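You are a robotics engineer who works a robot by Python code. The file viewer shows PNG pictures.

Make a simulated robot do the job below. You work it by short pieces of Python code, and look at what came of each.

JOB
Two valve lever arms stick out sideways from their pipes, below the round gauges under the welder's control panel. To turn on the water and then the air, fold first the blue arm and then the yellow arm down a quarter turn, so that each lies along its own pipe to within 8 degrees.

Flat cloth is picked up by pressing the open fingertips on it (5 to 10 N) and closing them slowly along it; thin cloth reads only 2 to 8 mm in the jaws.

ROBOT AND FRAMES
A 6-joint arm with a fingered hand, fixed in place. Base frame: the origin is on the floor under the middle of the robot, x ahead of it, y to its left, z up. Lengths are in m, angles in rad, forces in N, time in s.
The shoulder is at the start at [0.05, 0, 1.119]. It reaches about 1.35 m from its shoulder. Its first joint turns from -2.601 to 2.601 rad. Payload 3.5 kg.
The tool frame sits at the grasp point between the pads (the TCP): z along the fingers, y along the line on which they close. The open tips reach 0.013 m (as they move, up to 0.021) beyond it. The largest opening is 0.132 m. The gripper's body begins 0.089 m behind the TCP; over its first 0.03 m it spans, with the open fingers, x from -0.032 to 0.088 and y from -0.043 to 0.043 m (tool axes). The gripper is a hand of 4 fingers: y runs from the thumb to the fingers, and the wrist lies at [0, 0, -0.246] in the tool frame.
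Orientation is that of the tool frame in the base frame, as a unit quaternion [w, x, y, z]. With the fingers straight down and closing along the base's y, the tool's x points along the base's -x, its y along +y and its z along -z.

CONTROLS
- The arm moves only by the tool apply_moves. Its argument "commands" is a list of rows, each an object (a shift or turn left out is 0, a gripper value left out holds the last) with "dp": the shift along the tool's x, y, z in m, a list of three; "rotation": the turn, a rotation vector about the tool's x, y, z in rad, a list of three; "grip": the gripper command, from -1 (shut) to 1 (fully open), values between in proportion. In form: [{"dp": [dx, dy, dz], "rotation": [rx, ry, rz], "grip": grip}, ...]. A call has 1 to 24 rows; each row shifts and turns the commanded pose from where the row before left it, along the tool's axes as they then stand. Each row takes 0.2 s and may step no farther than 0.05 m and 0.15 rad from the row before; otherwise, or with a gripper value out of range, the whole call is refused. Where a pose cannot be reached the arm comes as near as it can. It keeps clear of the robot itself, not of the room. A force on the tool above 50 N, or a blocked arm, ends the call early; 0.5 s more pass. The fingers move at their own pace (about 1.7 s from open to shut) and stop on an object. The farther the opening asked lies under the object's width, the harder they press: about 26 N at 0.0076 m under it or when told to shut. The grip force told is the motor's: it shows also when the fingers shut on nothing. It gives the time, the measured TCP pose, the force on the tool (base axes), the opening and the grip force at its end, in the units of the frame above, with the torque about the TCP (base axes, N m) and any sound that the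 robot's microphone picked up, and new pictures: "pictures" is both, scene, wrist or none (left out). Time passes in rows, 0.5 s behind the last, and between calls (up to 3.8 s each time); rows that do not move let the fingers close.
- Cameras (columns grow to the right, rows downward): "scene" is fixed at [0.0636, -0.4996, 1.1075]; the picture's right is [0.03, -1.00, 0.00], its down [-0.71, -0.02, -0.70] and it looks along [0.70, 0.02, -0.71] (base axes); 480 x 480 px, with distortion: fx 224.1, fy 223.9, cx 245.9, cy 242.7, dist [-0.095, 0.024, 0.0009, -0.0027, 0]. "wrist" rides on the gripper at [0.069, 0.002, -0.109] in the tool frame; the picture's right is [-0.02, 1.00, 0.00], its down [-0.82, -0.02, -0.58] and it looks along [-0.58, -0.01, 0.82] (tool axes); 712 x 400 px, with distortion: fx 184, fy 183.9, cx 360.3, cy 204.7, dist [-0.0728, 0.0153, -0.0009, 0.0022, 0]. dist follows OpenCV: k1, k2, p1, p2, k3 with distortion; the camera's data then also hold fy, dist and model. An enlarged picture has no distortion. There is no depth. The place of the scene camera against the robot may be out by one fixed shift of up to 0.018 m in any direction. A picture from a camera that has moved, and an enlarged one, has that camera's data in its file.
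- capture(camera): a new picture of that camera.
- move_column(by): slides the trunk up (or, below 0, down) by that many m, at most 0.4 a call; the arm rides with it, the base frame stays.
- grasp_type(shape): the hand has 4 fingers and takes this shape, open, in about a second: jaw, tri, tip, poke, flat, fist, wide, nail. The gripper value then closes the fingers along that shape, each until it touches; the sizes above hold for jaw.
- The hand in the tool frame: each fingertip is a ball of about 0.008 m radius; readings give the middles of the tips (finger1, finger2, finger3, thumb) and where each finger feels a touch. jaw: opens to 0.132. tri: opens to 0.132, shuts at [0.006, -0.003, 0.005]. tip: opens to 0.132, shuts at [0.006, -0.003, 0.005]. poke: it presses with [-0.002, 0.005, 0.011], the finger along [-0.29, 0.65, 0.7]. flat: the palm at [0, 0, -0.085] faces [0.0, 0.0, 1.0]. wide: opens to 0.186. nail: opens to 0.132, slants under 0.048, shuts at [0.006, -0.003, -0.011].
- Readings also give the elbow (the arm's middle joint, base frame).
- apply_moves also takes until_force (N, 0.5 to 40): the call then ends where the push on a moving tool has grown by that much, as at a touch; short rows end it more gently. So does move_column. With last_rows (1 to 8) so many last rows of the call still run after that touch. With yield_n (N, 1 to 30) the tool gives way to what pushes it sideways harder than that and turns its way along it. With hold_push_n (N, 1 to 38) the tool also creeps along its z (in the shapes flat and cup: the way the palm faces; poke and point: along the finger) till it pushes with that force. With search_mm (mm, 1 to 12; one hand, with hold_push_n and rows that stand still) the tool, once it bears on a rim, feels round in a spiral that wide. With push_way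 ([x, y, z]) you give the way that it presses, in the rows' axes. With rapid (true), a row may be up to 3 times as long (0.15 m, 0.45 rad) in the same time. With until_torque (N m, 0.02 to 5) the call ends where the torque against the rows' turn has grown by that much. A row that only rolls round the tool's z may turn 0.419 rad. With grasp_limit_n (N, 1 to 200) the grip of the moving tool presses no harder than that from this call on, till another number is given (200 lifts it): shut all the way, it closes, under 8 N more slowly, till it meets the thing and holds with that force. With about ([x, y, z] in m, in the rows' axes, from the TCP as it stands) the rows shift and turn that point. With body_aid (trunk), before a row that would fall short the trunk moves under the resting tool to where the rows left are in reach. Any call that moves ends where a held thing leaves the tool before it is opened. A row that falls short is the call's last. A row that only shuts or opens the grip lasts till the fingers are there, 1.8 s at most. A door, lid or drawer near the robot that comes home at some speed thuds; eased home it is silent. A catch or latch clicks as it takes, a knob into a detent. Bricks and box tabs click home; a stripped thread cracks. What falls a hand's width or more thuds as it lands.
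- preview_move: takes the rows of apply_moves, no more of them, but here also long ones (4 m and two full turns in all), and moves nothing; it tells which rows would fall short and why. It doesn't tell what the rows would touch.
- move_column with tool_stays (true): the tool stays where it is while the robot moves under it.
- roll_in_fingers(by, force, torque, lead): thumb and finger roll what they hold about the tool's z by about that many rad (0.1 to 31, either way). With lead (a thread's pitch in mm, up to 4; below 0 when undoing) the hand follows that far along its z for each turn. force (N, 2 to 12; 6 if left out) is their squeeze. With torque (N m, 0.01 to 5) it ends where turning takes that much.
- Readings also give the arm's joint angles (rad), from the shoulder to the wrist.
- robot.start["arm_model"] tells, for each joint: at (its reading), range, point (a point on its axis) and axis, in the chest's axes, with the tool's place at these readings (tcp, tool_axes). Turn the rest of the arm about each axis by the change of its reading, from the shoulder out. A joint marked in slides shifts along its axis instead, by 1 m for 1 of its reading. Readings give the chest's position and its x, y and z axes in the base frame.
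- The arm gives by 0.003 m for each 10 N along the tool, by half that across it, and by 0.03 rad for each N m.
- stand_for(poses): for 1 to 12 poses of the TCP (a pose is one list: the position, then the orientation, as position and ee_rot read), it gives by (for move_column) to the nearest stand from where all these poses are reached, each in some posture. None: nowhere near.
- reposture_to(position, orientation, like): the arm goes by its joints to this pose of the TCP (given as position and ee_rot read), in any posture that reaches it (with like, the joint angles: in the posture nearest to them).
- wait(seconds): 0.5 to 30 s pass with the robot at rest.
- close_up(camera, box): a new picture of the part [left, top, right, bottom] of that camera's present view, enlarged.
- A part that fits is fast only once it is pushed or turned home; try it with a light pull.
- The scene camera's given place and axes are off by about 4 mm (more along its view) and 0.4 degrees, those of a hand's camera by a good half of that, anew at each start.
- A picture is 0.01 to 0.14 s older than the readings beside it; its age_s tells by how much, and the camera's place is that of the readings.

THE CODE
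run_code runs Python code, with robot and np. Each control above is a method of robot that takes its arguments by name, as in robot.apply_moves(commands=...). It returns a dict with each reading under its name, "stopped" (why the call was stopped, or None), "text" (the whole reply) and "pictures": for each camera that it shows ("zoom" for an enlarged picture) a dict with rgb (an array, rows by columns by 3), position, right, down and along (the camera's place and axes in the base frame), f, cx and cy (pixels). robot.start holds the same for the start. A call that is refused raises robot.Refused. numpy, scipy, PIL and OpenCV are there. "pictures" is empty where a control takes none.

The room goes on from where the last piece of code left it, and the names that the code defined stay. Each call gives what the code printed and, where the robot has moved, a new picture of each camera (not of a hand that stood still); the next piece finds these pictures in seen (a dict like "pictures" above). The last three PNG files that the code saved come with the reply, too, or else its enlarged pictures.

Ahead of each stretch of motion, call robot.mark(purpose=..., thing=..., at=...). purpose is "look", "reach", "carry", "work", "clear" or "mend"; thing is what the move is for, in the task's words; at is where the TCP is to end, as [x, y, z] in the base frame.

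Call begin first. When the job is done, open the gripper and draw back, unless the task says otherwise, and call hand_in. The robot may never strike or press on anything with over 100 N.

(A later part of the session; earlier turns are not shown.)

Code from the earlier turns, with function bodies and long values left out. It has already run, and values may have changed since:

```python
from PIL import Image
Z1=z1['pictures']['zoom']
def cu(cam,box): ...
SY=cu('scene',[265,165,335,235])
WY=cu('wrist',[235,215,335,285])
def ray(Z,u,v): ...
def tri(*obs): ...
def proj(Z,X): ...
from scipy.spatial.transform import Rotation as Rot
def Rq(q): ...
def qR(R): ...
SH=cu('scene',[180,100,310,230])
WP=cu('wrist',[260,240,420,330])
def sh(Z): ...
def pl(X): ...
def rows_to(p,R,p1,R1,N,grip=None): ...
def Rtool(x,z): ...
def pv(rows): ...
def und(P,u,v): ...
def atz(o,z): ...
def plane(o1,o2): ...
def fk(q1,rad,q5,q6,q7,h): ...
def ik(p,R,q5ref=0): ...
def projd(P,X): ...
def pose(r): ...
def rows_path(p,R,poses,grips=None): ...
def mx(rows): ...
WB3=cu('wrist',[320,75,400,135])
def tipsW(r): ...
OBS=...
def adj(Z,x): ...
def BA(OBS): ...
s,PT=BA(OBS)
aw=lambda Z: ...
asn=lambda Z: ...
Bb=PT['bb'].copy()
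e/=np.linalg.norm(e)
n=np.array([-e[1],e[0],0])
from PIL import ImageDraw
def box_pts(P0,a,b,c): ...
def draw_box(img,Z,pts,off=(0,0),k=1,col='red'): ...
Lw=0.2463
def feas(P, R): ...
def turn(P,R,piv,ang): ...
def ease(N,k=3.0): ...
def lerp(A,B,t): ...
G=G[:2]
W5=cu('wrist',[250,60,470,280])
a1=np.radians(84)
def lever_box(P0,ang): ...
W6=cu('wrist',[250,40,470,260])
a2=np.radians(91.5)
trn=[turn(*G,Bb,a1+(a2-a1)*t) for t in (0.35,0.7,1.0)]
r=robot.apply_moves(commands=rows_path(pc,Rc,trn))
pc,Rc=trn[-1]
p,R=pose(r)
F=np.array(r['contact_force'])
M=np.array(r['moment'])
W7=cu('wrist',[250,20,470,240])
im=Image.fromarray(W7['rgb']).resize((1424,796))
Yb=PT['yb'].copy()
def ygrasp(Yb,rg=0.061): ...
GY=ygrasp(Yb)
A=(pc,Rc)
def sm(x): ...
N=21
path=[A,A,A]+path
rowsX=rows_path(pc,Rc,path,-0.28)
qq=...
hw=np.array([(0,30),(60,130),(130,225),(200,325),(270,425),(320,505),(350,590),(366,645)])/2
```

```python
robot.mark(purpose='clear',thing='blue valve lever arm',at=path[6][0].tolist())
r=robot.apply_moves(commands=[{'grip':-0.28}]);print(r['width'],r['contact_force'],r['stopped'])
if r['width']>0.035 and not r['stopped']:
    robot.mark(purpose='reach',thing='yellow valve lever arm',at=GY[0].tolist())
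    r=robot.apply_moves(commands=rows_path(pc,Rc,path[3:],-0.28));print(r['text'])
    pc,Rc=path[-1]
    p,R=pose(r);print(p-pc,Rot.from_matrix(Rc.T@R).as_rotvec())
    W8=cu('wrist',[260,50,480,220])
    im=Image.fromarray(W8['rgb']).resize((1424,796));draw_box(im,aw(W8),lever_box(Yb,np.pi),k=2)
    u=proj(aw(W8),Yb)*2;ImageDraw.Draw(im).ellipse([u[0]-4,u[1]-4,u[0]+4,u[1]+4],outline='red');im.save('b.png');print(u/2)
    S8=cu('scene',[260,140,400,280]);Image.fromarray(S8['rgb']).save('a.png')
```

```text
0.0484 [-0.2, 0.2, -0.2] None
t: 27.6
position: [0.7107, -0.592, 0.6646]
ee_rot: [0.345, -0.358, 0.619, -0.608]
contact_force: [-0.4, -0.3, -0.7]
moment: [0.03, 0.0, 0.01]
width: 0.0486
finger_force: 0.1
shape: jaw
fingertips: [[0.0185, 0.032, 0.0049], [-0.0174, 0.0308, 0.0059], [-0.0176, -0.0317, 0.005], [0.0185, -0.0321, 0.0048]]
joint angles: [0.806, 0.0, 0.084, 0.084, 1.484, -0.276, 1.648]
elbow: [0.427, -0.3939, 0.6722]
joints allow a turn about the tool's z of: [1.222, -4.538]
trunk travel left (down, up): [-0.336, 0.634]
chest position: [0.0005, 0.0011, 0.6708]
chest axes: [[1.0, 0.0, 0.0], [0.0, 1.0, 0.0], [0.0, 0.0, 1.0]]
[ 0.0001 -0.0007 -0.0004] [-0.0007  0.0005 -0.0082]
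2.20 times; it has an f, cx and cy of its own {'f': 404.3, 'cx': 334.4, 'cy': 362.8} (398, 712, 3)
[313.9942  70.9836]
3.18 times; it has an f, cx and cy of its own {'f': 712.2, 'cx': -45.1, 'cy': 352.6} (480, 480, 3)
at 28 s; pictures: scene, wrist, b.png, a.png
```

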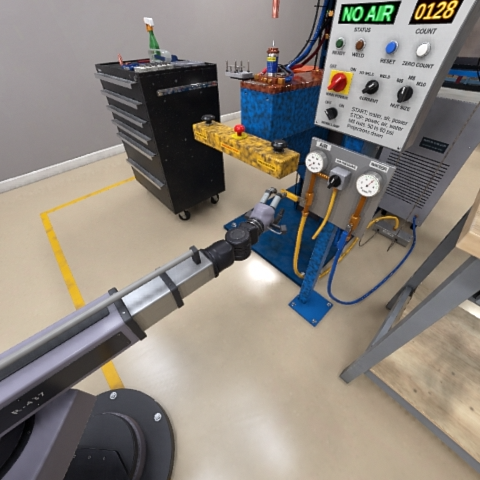

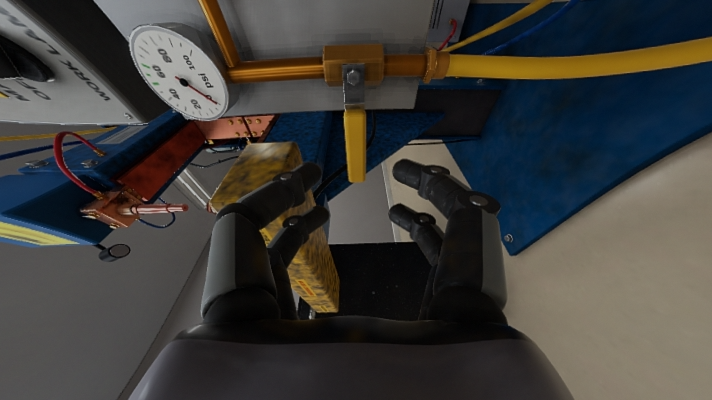

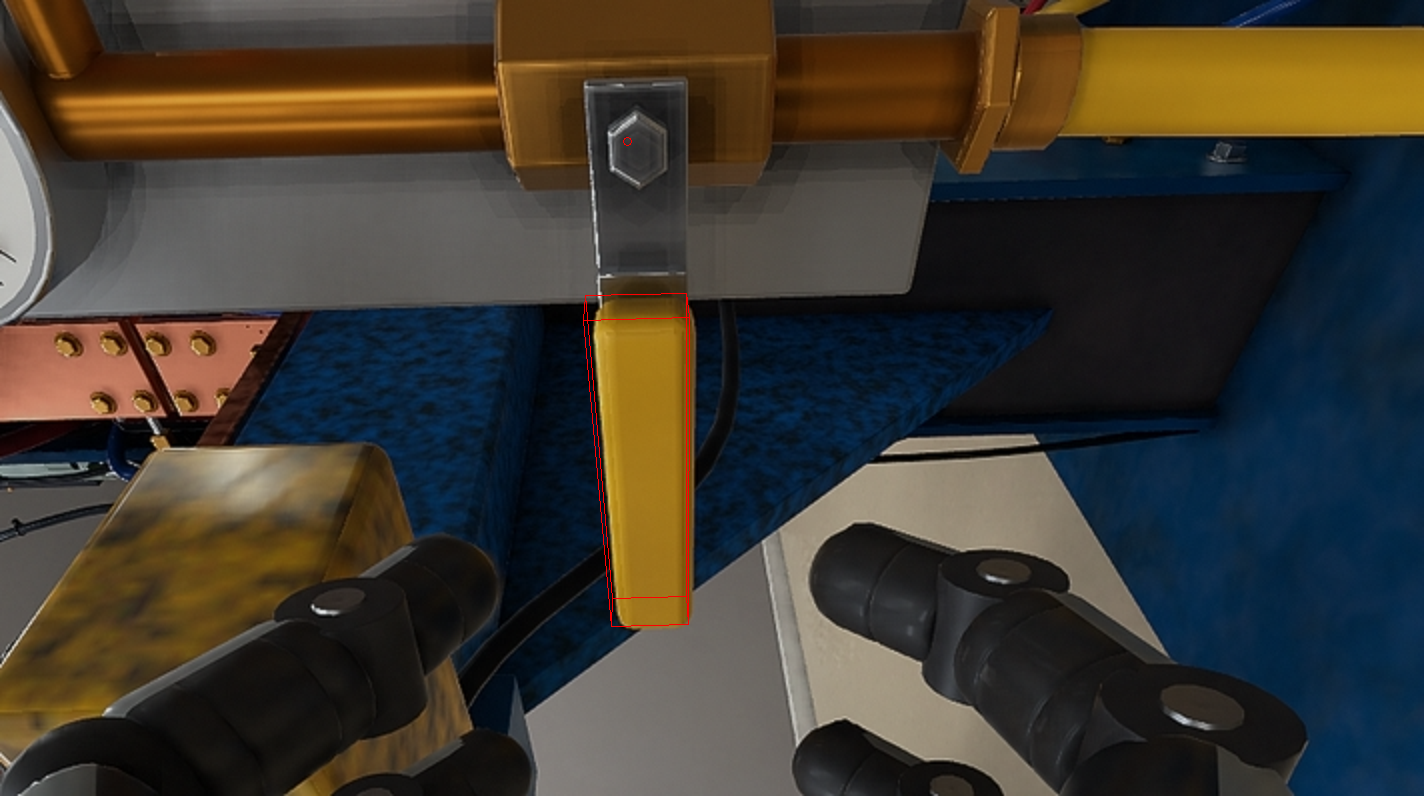

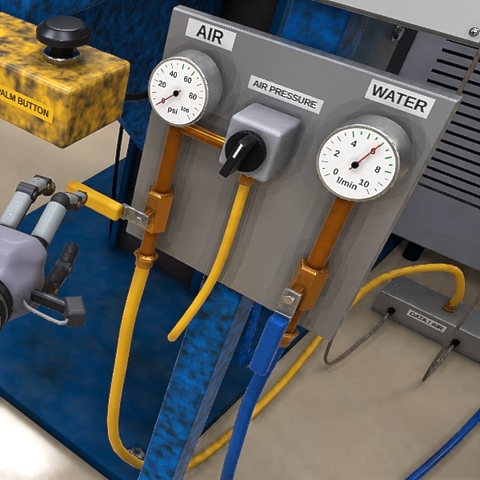

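```python
X,rr=tri((aw(W8),319,75),(asn(SY),257,255),(aw(WY),329,146));print(X,rr,pl(X),pl(Yb))
o,d=ray(aw(W8),319,75);Yb=o+d*((X-o)@n)/(d@n);print(Yb,pl(Yb))
GY=ygrasp(Yb)
app=[lerp((pc,Rc),GY,t) for t in ease(6,2.5)]
rowsA=rows_path(pc,Rc,app,-0.35)
trn=[turn(*GY,Yb,-np.radians(91.5)*t) for t in ease(17)]
print(mx(rowsA),pv(rowsA+rows_path(*GY,trn)))
if abs((Yb-Bb)@n)<0.004:
    robot.mark(purpose='reach',thing='yellow valve lever arm',at=GY[0].tolist())
    r=robot.apply_moves(commands=rowsA);print(r['text'])
    pc,Rc=GY
    p,R=pose(r);print(p-pc,Rot.from_matrix(Rc.T@R).as_rotvec())
    W9=cu('wrist',[250,60,470,280])
    im=Image.fromarray(W9['rgb']).resize((1424,796));draw_box(im,aw(W9),lever_box(Yb,np.pi),k=2)
    u=proj(aw(W9),Yb)*2;ImageDraw.Draw(im).ellipse([u[0]-4,u[1]-4,u[0]+4,u[1]+4],outline='red');im.save('b.png');print(u/2)
```

```text
[ 0.7163 -0.6803  0.6638] [0.0004, 0.0007, 0.0009] [ 0.1765 -0.0041  0.6638] [0.1748 0.     0.665 ]
[ 0.7165 -0.68    0.6635] [ 0.1769 -0.0041  0.6635]
(np.float64(0.014575324703585095), np.float64(0.001368131011328026)) every row is in reach
at 28 s; pictures: scene, wrist
```

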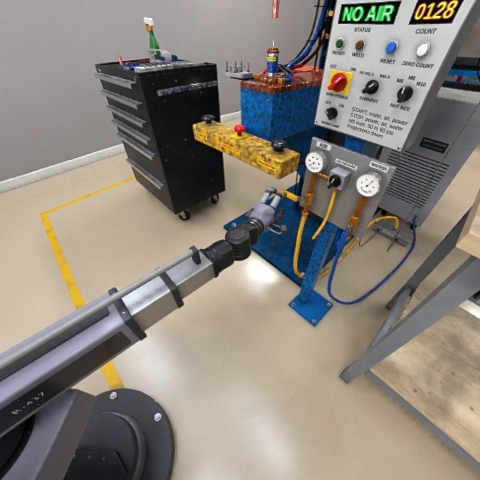

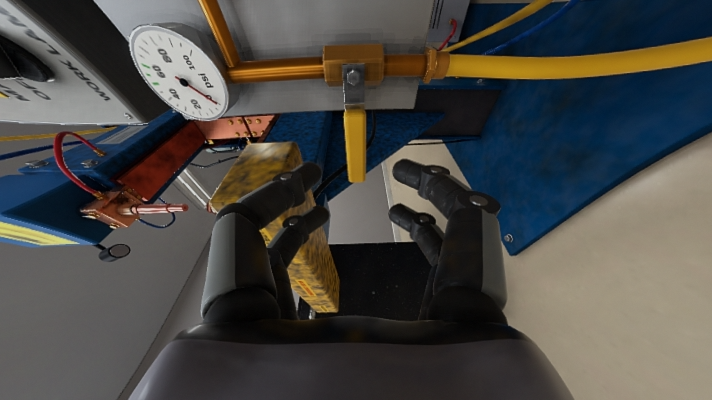

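```python
OBS2=OBS+[('w',W8,319,75,'yb',2),('w',W5,344,94,'bb',2),('w',W7,339,174,'bb',2),('w',W6,338,136,'bb',2),('w',W8,327,311,'yt',5)]
s2,PT2=BA(OBS2);print(s2.x[:12],s2.cost)
for k,v in PT2.items(): print(k,v,pl(v))
def onplane(Z,u,v,P0,off):
    o,d=ray(aw(Z),u,v);return o+d*((P0+off*n-o)@n)/(d@n)
# valve body length along its near front edge
print('blue body',np.linalg.norm(onplane(W5,540/2,78/2,Bb,-0.014)-onplane(W5,846/2,69/2,Bb,-0.014)),np.linalg.norm(onplane(WB3,186,83,Bb,-0.014)-onplane(WB3,531,70,Bb,-0.014)))
for off in (0,-0.002,-0.004):
    print(off,'yellow body',np.linalg.norm(onplane(W8,497/2,63/2,Bb,-0.014+off)-onplane(W8,774/2,57/2,Bb,-0.014+off)))
W8b=cu('wrist',[310,35,400,105])
```

```text
[ 0.0022 -0.0015 -0.0021  0.0049 -0.0016  0.0044  0.0005 -0.0077  0.0019
 -0.0047 -0.0007  0.0025] 9.365958398693834
bb [ 0.589  -0.8021  0.6645] [0.0004 0.0008 0.6645]
bt [ 0.5196 -0.8637  0.6656] [-0.0922  0.0068  0.6656]
g [ 0.6005 -0.8134  0.8022] [ 0.0005 -0.0154  0.8022]
sc [ 0.6009 -0.8551  0.9098] [-0.0289 -0.045   0.9098]
tr [ 0.6054 -0.8727  0.8589] [-0.0382 -0.0606  0.8589]
yb [ 0.7162 -0.68    0.6635] [ 0.1767 -0.0038  0.6635]
yt [ 0.7754 -0.6087  0.6641] [0.269  0.0042 0.6641]
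blue body 0.04225644804354035 0.04433968049894514
0 yellow body 0.044086148602739884
-0.002 yellow body 0.044623062672967395
-0.004 yellow body 0.04515997674319491
5.07 times; it has an f, cx and cy of its own {'f': 932.3, 'cx': 387.3, 'cy': 913.2} (398, 712, 3)
at 28 s; pictures: 067_zoom.png
```

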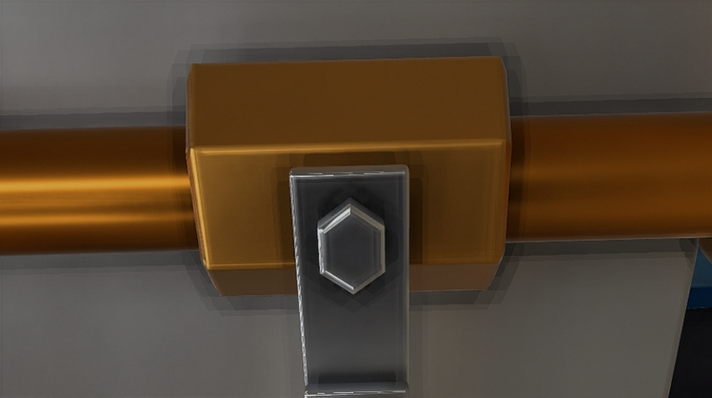

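```python
print('blue plate',np.linalg.norm(onplane(WB3,291,116,Bb,-0.003)-onplane(WB3,418,112,Bb,-0.003)),np.linalg.norm(onplane(W5,626/2,109/2,Bb,-0.003)-onplane(W5,746/2,105/2,Bb,-0.003)))
for off in (0,-0.002,-0.004): print(off,np.linalg.norm(onplane(W8b,290,169,Bb,-0.003+off)-onplane(W8b,409,165,Bb,-0.003+off)))
Yb=onplane(W8b,352,252,Bb,-0.002);print(Yb,pl(Yb))
GY=ygrasp(Yb)
app=[lerp((pc,Rc),GY,t) for t in ease(6,2.5)]
robot.mark(purpose='reach',thing='yellow valve lever arm',at=GY[0].tolist())
r=robot.apply_moves(commands=rows_path(pc,Rc,app,-0.35));print(r['text'])
pc,Rc=GY
p,R=pose(r);print(p-pc,Rot.from_matrix(Rc.T@R).as_rotvec())
W9=cu('wrist',[250,60,470,280])
im=Image.fromarray(W9['rgb']).resize((1424,796));draw_box(im,aw(W9),lever_box(Yb,np.pi),k=2)
u=proj(aw(W9),Yb)*2;ImageDraw.Draw(im).ellipse([u[0]-4,u[1]-4,u[0]+4,u[1]+4],outline='red');im.save('b.png');print(u/2)
S9=cu('scene',[250,140,340,230]);Image.fromarray(S9['rgb']).save('a.png')
```

```text
blue plate 0.015596127787874389 0.015345377275178318
0 0.015543872391129301
-0.002 0.015746767857016637
-0.004 0.015949663322903866
[ 0.7149 -0.6788  0.6635] [ 0.1766 -0.002   0.6635]
t: 29.1
position: [0.7555, -0.6333, 0.6645]
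ee_rot: [0.346, -0.357, 0.622, -0.605]
contact_force: [1.1, -0.3, -0.1]
moment: [-0.03, 0.01, 0.01]
width: 0.0425
finger_force: 0.1
shape: jaw
fingertips: [[0.0167, 0.0289, 0.0049], [-0.0183, 0.0282, 0.0049], [-0.0174, -0.0299, 0.0052], [0.0189, -0.0298, 0.005]]
joint angles: [0.801, 0.0, 0.115, 0.115, 1.466, -0.272, 1.672]
elbow: [0.4721, -0.4388, 0.6712]
joints allow a turn about the tool's z of: [1.222, -4.712]
trunk travel left (down, up): [-0.336, 0.634]
chest position: [0.0005, 0.0011, 0.6708]
chest axes: [[1.0, 0.0, 0.0], [0.0, 1.0, 0.0], [0.0, 0.0, 1.0]]
[-0.0005  0.0003  0.001 ] [-0.0005  0.0005 -0.0015]
1.71 times; it has an f, cx and cy of its own {'f': 314.1, 'cx': 357.9, 'cy': 263.5} (398, 712, 3)
[344.8694  99.3122]
5.09 times; it has an f, cx and cy of its own {'f': 1140.2, 'cx': -20.1, 'cy': 544.7} (480, 480, 3)
at 29 s; pictures: scene, wrist, b.png, a.png
```

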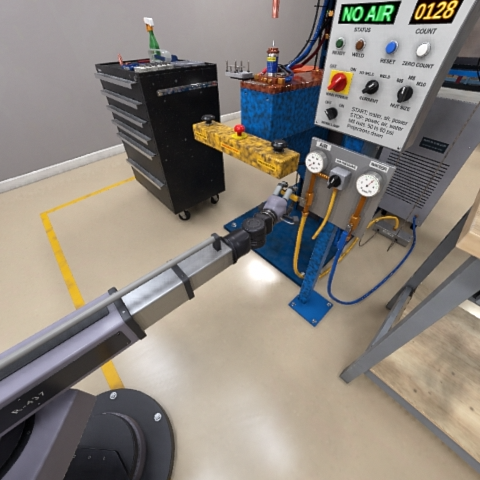

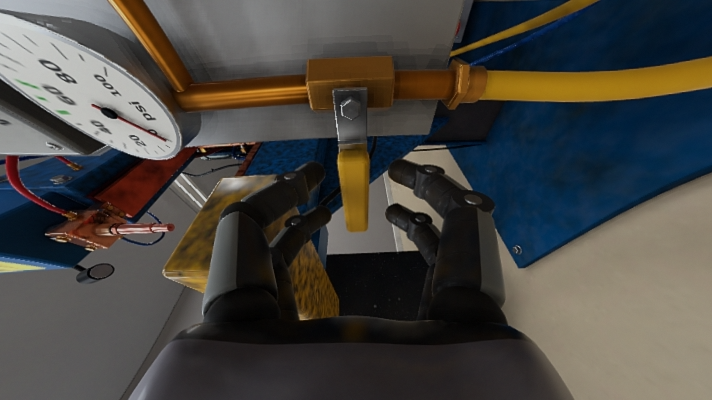

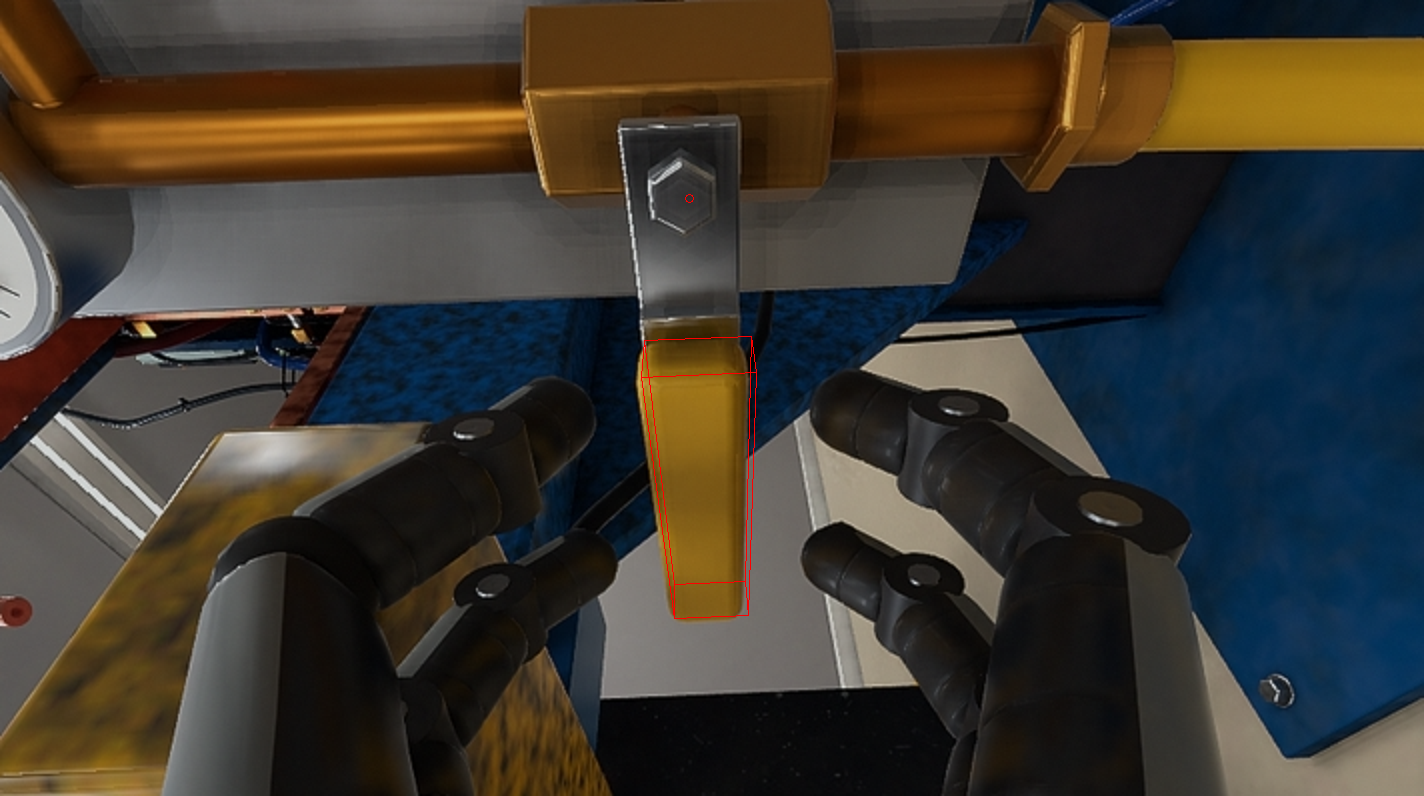

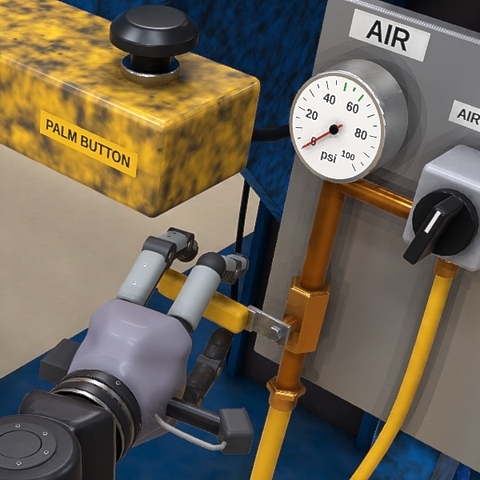

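```python
r=robot.apply_moves(commands=[{'grip':-1}],grasp_limit_n=20);print(r['text'])
if len(r.get('touch',[]))==4 and all(t is not None for t in r['touch']) and r['width']>0.007 and np.linalg.norm(r['contact_force'])<20:
    trn=[turn(*GY,Yb,-np.radians(91.5)*t) for t in ease(18)]
    robot.mark(purpose='work',thing='yellow valve lever arm',at=trn[-1][0].tolist())
    r=robot.apply_moves(commands=rows_path(pc,Rc,trn));print(r['text'])
    pc,Rc=trn[-1]
    p,R=pose(r);print(p-pc,Rot.from_matrix(Rc.T@R).as_rotvec())
    F=np.array(r['contact_force']);M=np.array(r['moment']);print('torque about axis',(M+np.cross(p-Yb,F))@(-n),'F e,n,z',F@e,F@n,F[2])
    W10=cu('wrist',[250,20,470,240])
    im=Image.fromarray(W10['rgb']).resize((1424,796));draw_box(im,aw(W10),lever_box(Yb,np.pi/2),k=2,col='lime');im.save('b.png')
```

```text
t: 30.8
position: [0.7559, -0.6333, 0.6643]
ee_rot: [0.347, -0.356, 0.622, -0.605]
contact_force: [3.4, -2.7, 6.4]
mean force: [0.47, -0.03, 0.64]
moment: [-0.09, -0.01, 0.21]
width: 0.0104
finger_force: 20.4
shape: jaw
fingertips: [[0.0184, 0.01, 0.0047], [-0.0176, 0.0126, 0.0044], [-0.0173, -0.0149, 0.0047], [0.019, -0.0124, 0.0052]]
touch: [[0.0169, 0.0072, 0.0001], [-0.0179, 0.0086, 0.0043], [-0.0176, -0.0102, 0.0051], [0.0176, -0.0106, -0.0016]]
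joint angles: [0.801, 0.0, 0.115, 0.115, 1.468, -0.274, 1.67]
elbow: [0.4731, -0.4385, 0.6705]
joints allow a turn about the tool's z of: [1.222, -4.712]
trunk travel left (down, up): [-0.336, 0.634]
chest position: [-0.0016, 0.0005, 0.6721]
chest axes: [[1.0, 0.0, 0.0002], [0.0, 1.0, -0.0002], [-0.0002, 0.0002, 1.0]]
t: 35.0
position: [0.7141, -0.6779, 0.6038]
ee_rot: [0.249, 0.739, -0.304, 0.547]
contact_force: [8.1, 0.2, 10.5]
moment: [0.3, 0.11, 0.08]
width: 0.0108
finger_force: 20.3
shape: jaw
fingertips: [[0.018, 0.0093, 0.0043], [-0.0176, 0.0126, 0.0044], [-0.0173, -0.0149, 0.0047], [0.0193, -0.0092, 0.0035]]
touch: [[0.0171, 0.0084, -0.0021], [-0.0175, 0.0082, 0.0038], [-0.018, -0.0097, 0.005], [0.0182, -0.0092, -0.0017]]
joint angles: [0.791, 0.0, 0.117, 0.117, -0.086, -0.283, 1.625]
elbow: [0.4786, -0.437, 0.6699]
joints allow a turn about the tool's z of: [1.396, -4.538]
trunk travel left (down, up): [-0.336, 0.634]
chest position: [-0.0017, 0.0007, 0.672]
chest axes: [[1.0, 0.0, 0.0003], [0.0, 1.0, -0.0006], [-0.0003, 0.0006, 1.0]]
[0.0021 0.0002 0.0013] [-0.0016 -0.0019 -0.0022]
torque about axis 0.4851246594435021 F e,n,z 5.838958678443242 -5.617522723713039 10.5
1.68 times; it has an f, cx and cy of its own {'f': 309.1, 'cx': 358.4, 'cy': 336.3} (398, 712, 3)
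at 35 s; pictures: scene, wrist, b.png
```

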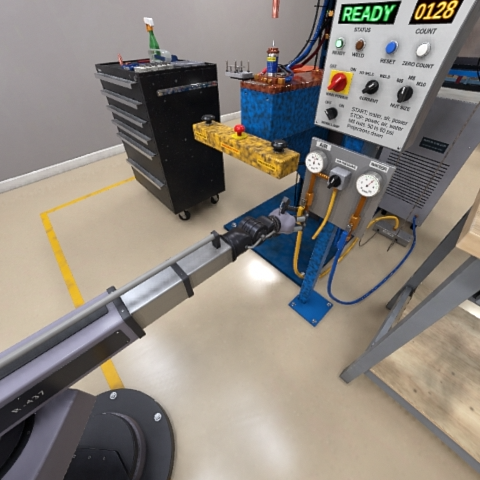

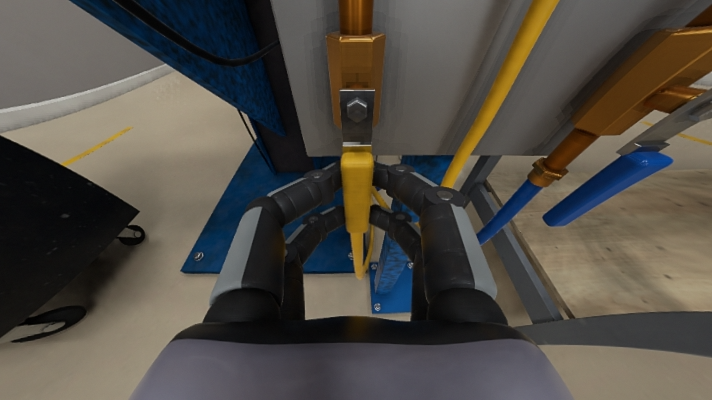

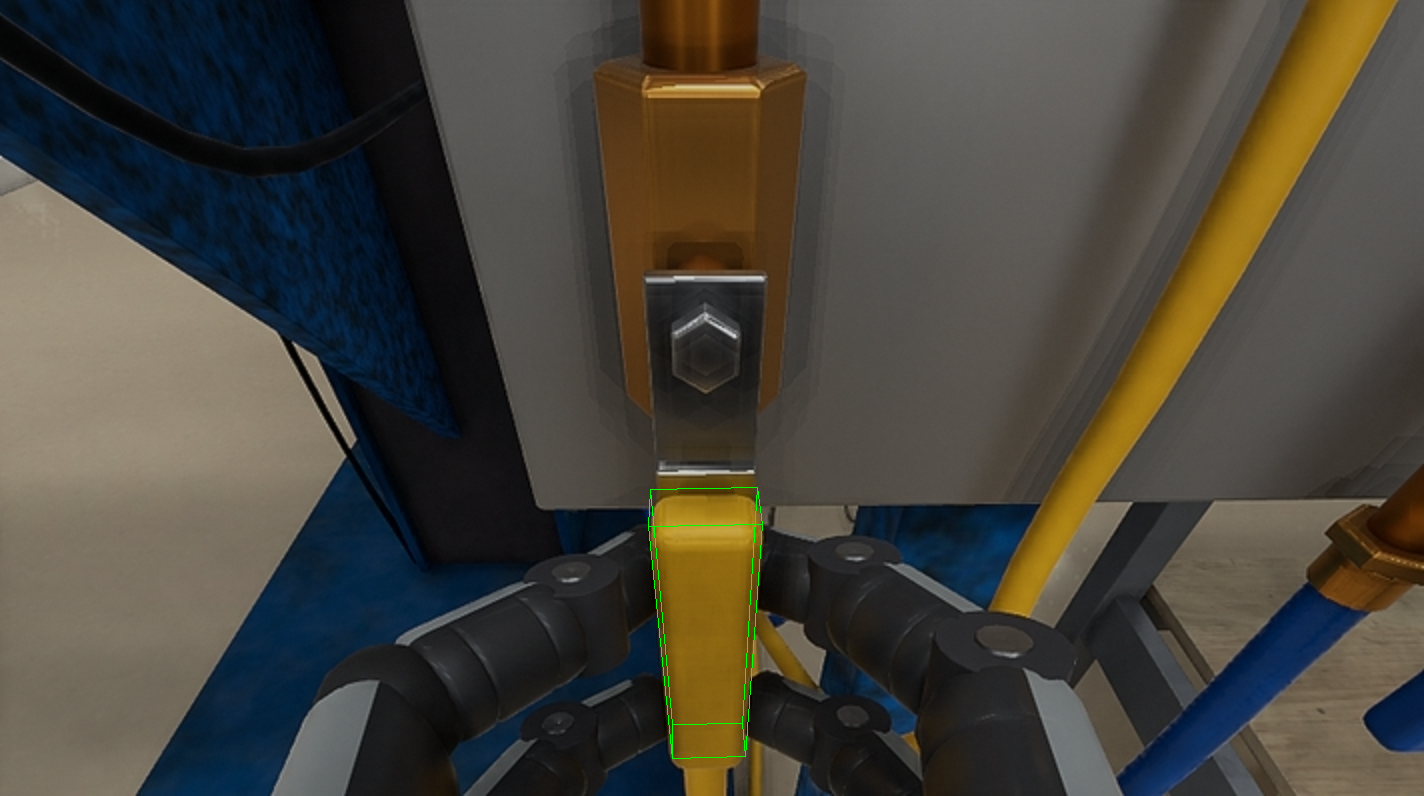

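```python
ts=ease(9,2.5)
out=[(pc+0.14*t*n,Rc) for t in ts]
rowsO=rows_path(pc,Rc,out,[-0.28 if t<0.3 else 1.0 for t in ts]);print(pv(rowsO))
robot.mark(purpose='clear',thing='yellow valve lever arm',at=out[-1][0].tolist())
r=robot.apply_moves(commands=[{'grip':-0.28}]);print(r['width'],r['contact_force'],r['stopped'])
if r['width']>0.035 and not r['stopped']:
    r=robot.apply_moves(commands=rowsO);print(r['text'])
    pc,Rc=out[-1]
    W11=cu('wrist',[300,0,600,170])
    im=Image.fromarray(W11['rgb']).resize((1424,796))
    for P0 in (Yb,Bb): draw_box(im,aw(W11),lever_box(P0,np.pi/2),k=2,col='lime')
    im.save('b.png')
    S11=cu('scene',[280,140,400,270])
    im=Image.fromarray(S11['rgb']).resize((960,960),Image.LANCZOS)
    for P0 in (Yb,Bb): draw_box(im,asn(S11),lever_box(P0,np.pi/2),k=2,col='lime')
    im.save('a.png')
```

```text
every row is in reach
0.0473 [0.0, -0.9, -0.3] None
t: 40.4
position: [0.6127, -0.5796, 0.6025]
ee_rot: [0.249, 0.738, -0.303, 0.549]
contact_force: [-0.6, -0.4, -0.5]
moment: [0.0, -0.02, 0.0]
width: 0.1322
finger_force: 0.0
shape: jaw
fingertips: [[0.0182, 0.0736, 0.0059], [-0.0176, 0.0735, 0.0061], [-0.0188, -0.0747, 0.0059], [0.0179, -0.0741, 0.006]]
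joint angles: [0.794, 0.0, 0.045, 0.045, -0.072, -0.279, 1.609]
elbow: [0.3801, -0.3346, 0.6715]
joints allow a turn about the tool's z of: [1.396, -4.538]
trunk travel left (down, up): [-0.336, 0.634]
chest position: [-0.0015, 0.0004, 0.672]
chest axes: [[1.0, 0.0, 0.0], [0.0, 1.0, 0.0], [0.0, 0.0, 1.0]]
2.14 times; it has an f, cx and cy of its own {'f': 392.9, 'cx': 149.7, 'cy': 472.6} (398, 712, 3)
3.46 times; it has an f, cx and cy of its own {'f': 775.8, 'cx': -105.4, 'cy': 380.9} (480, 480, 3)
at 40 s; pictures: scene, wrist, b.png, a.png
```

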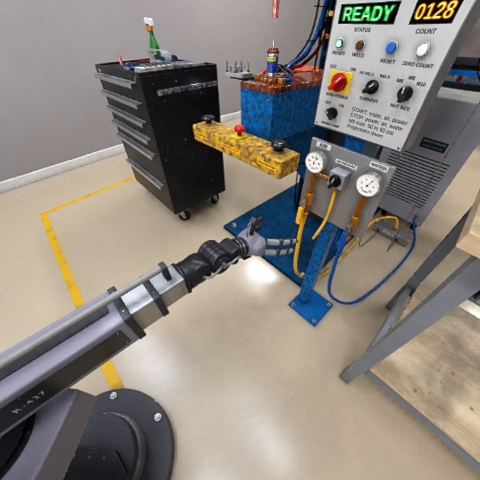

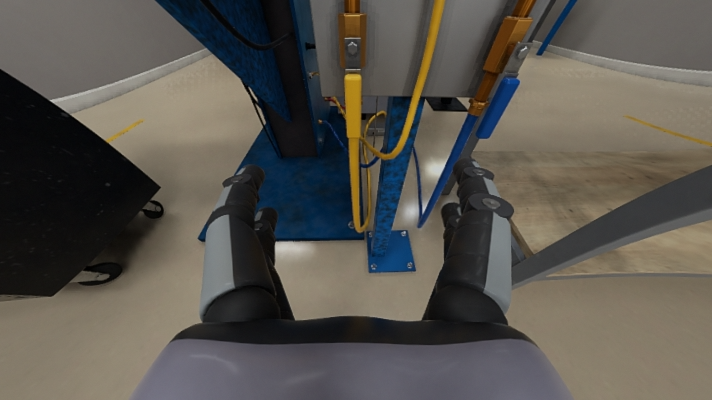

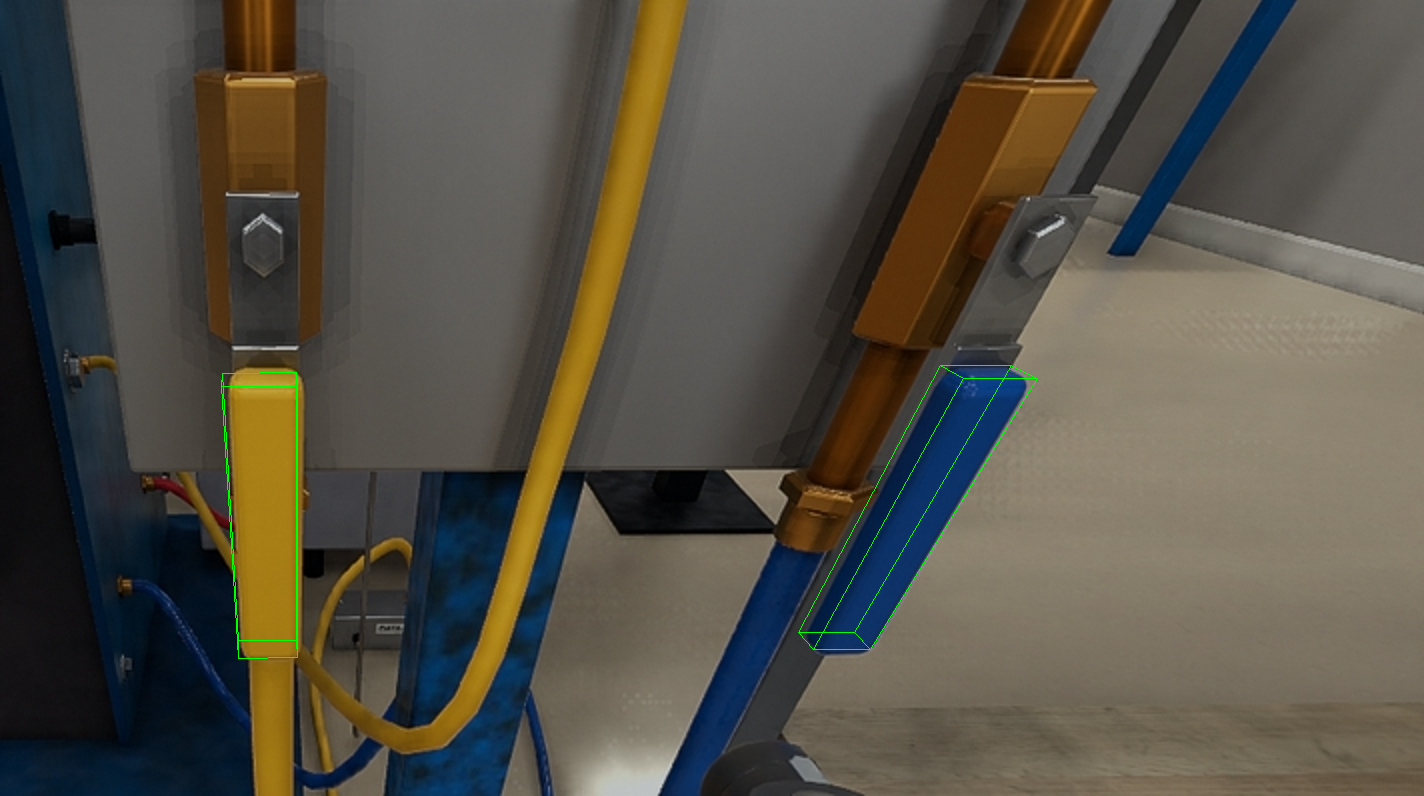

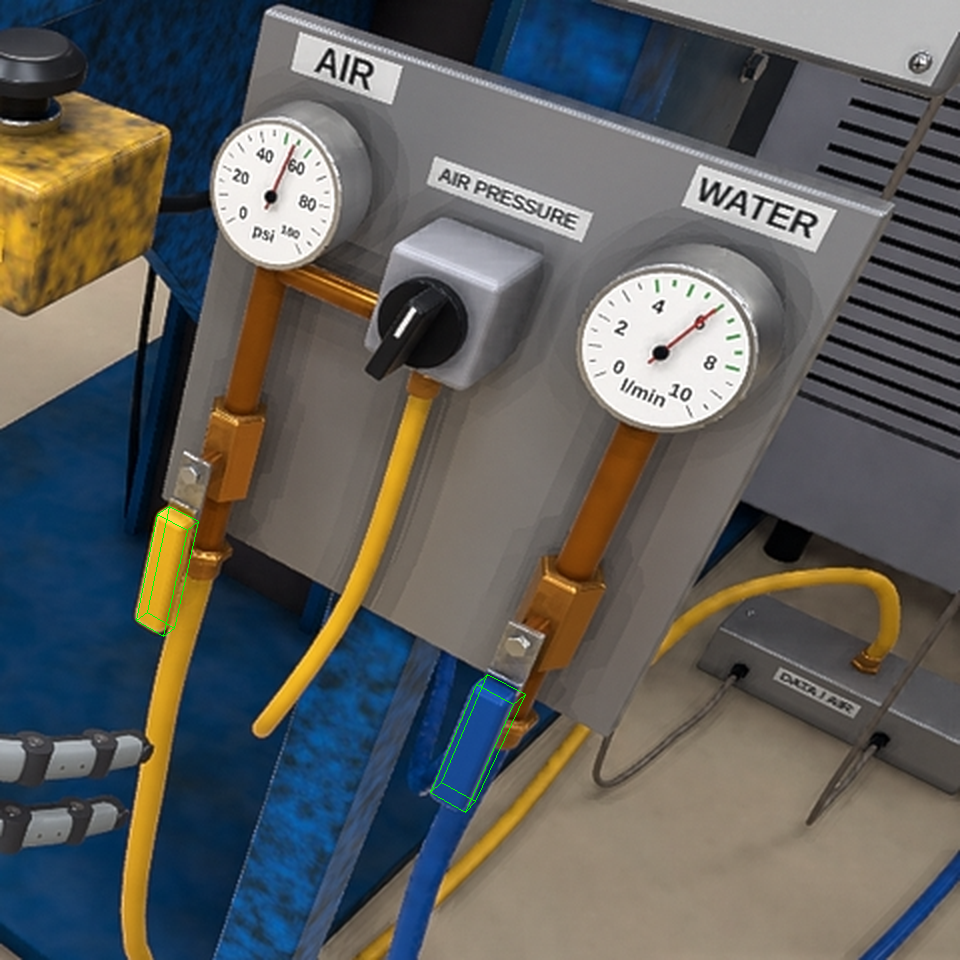

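Request:
hand_in()

```text
Handed in.
```

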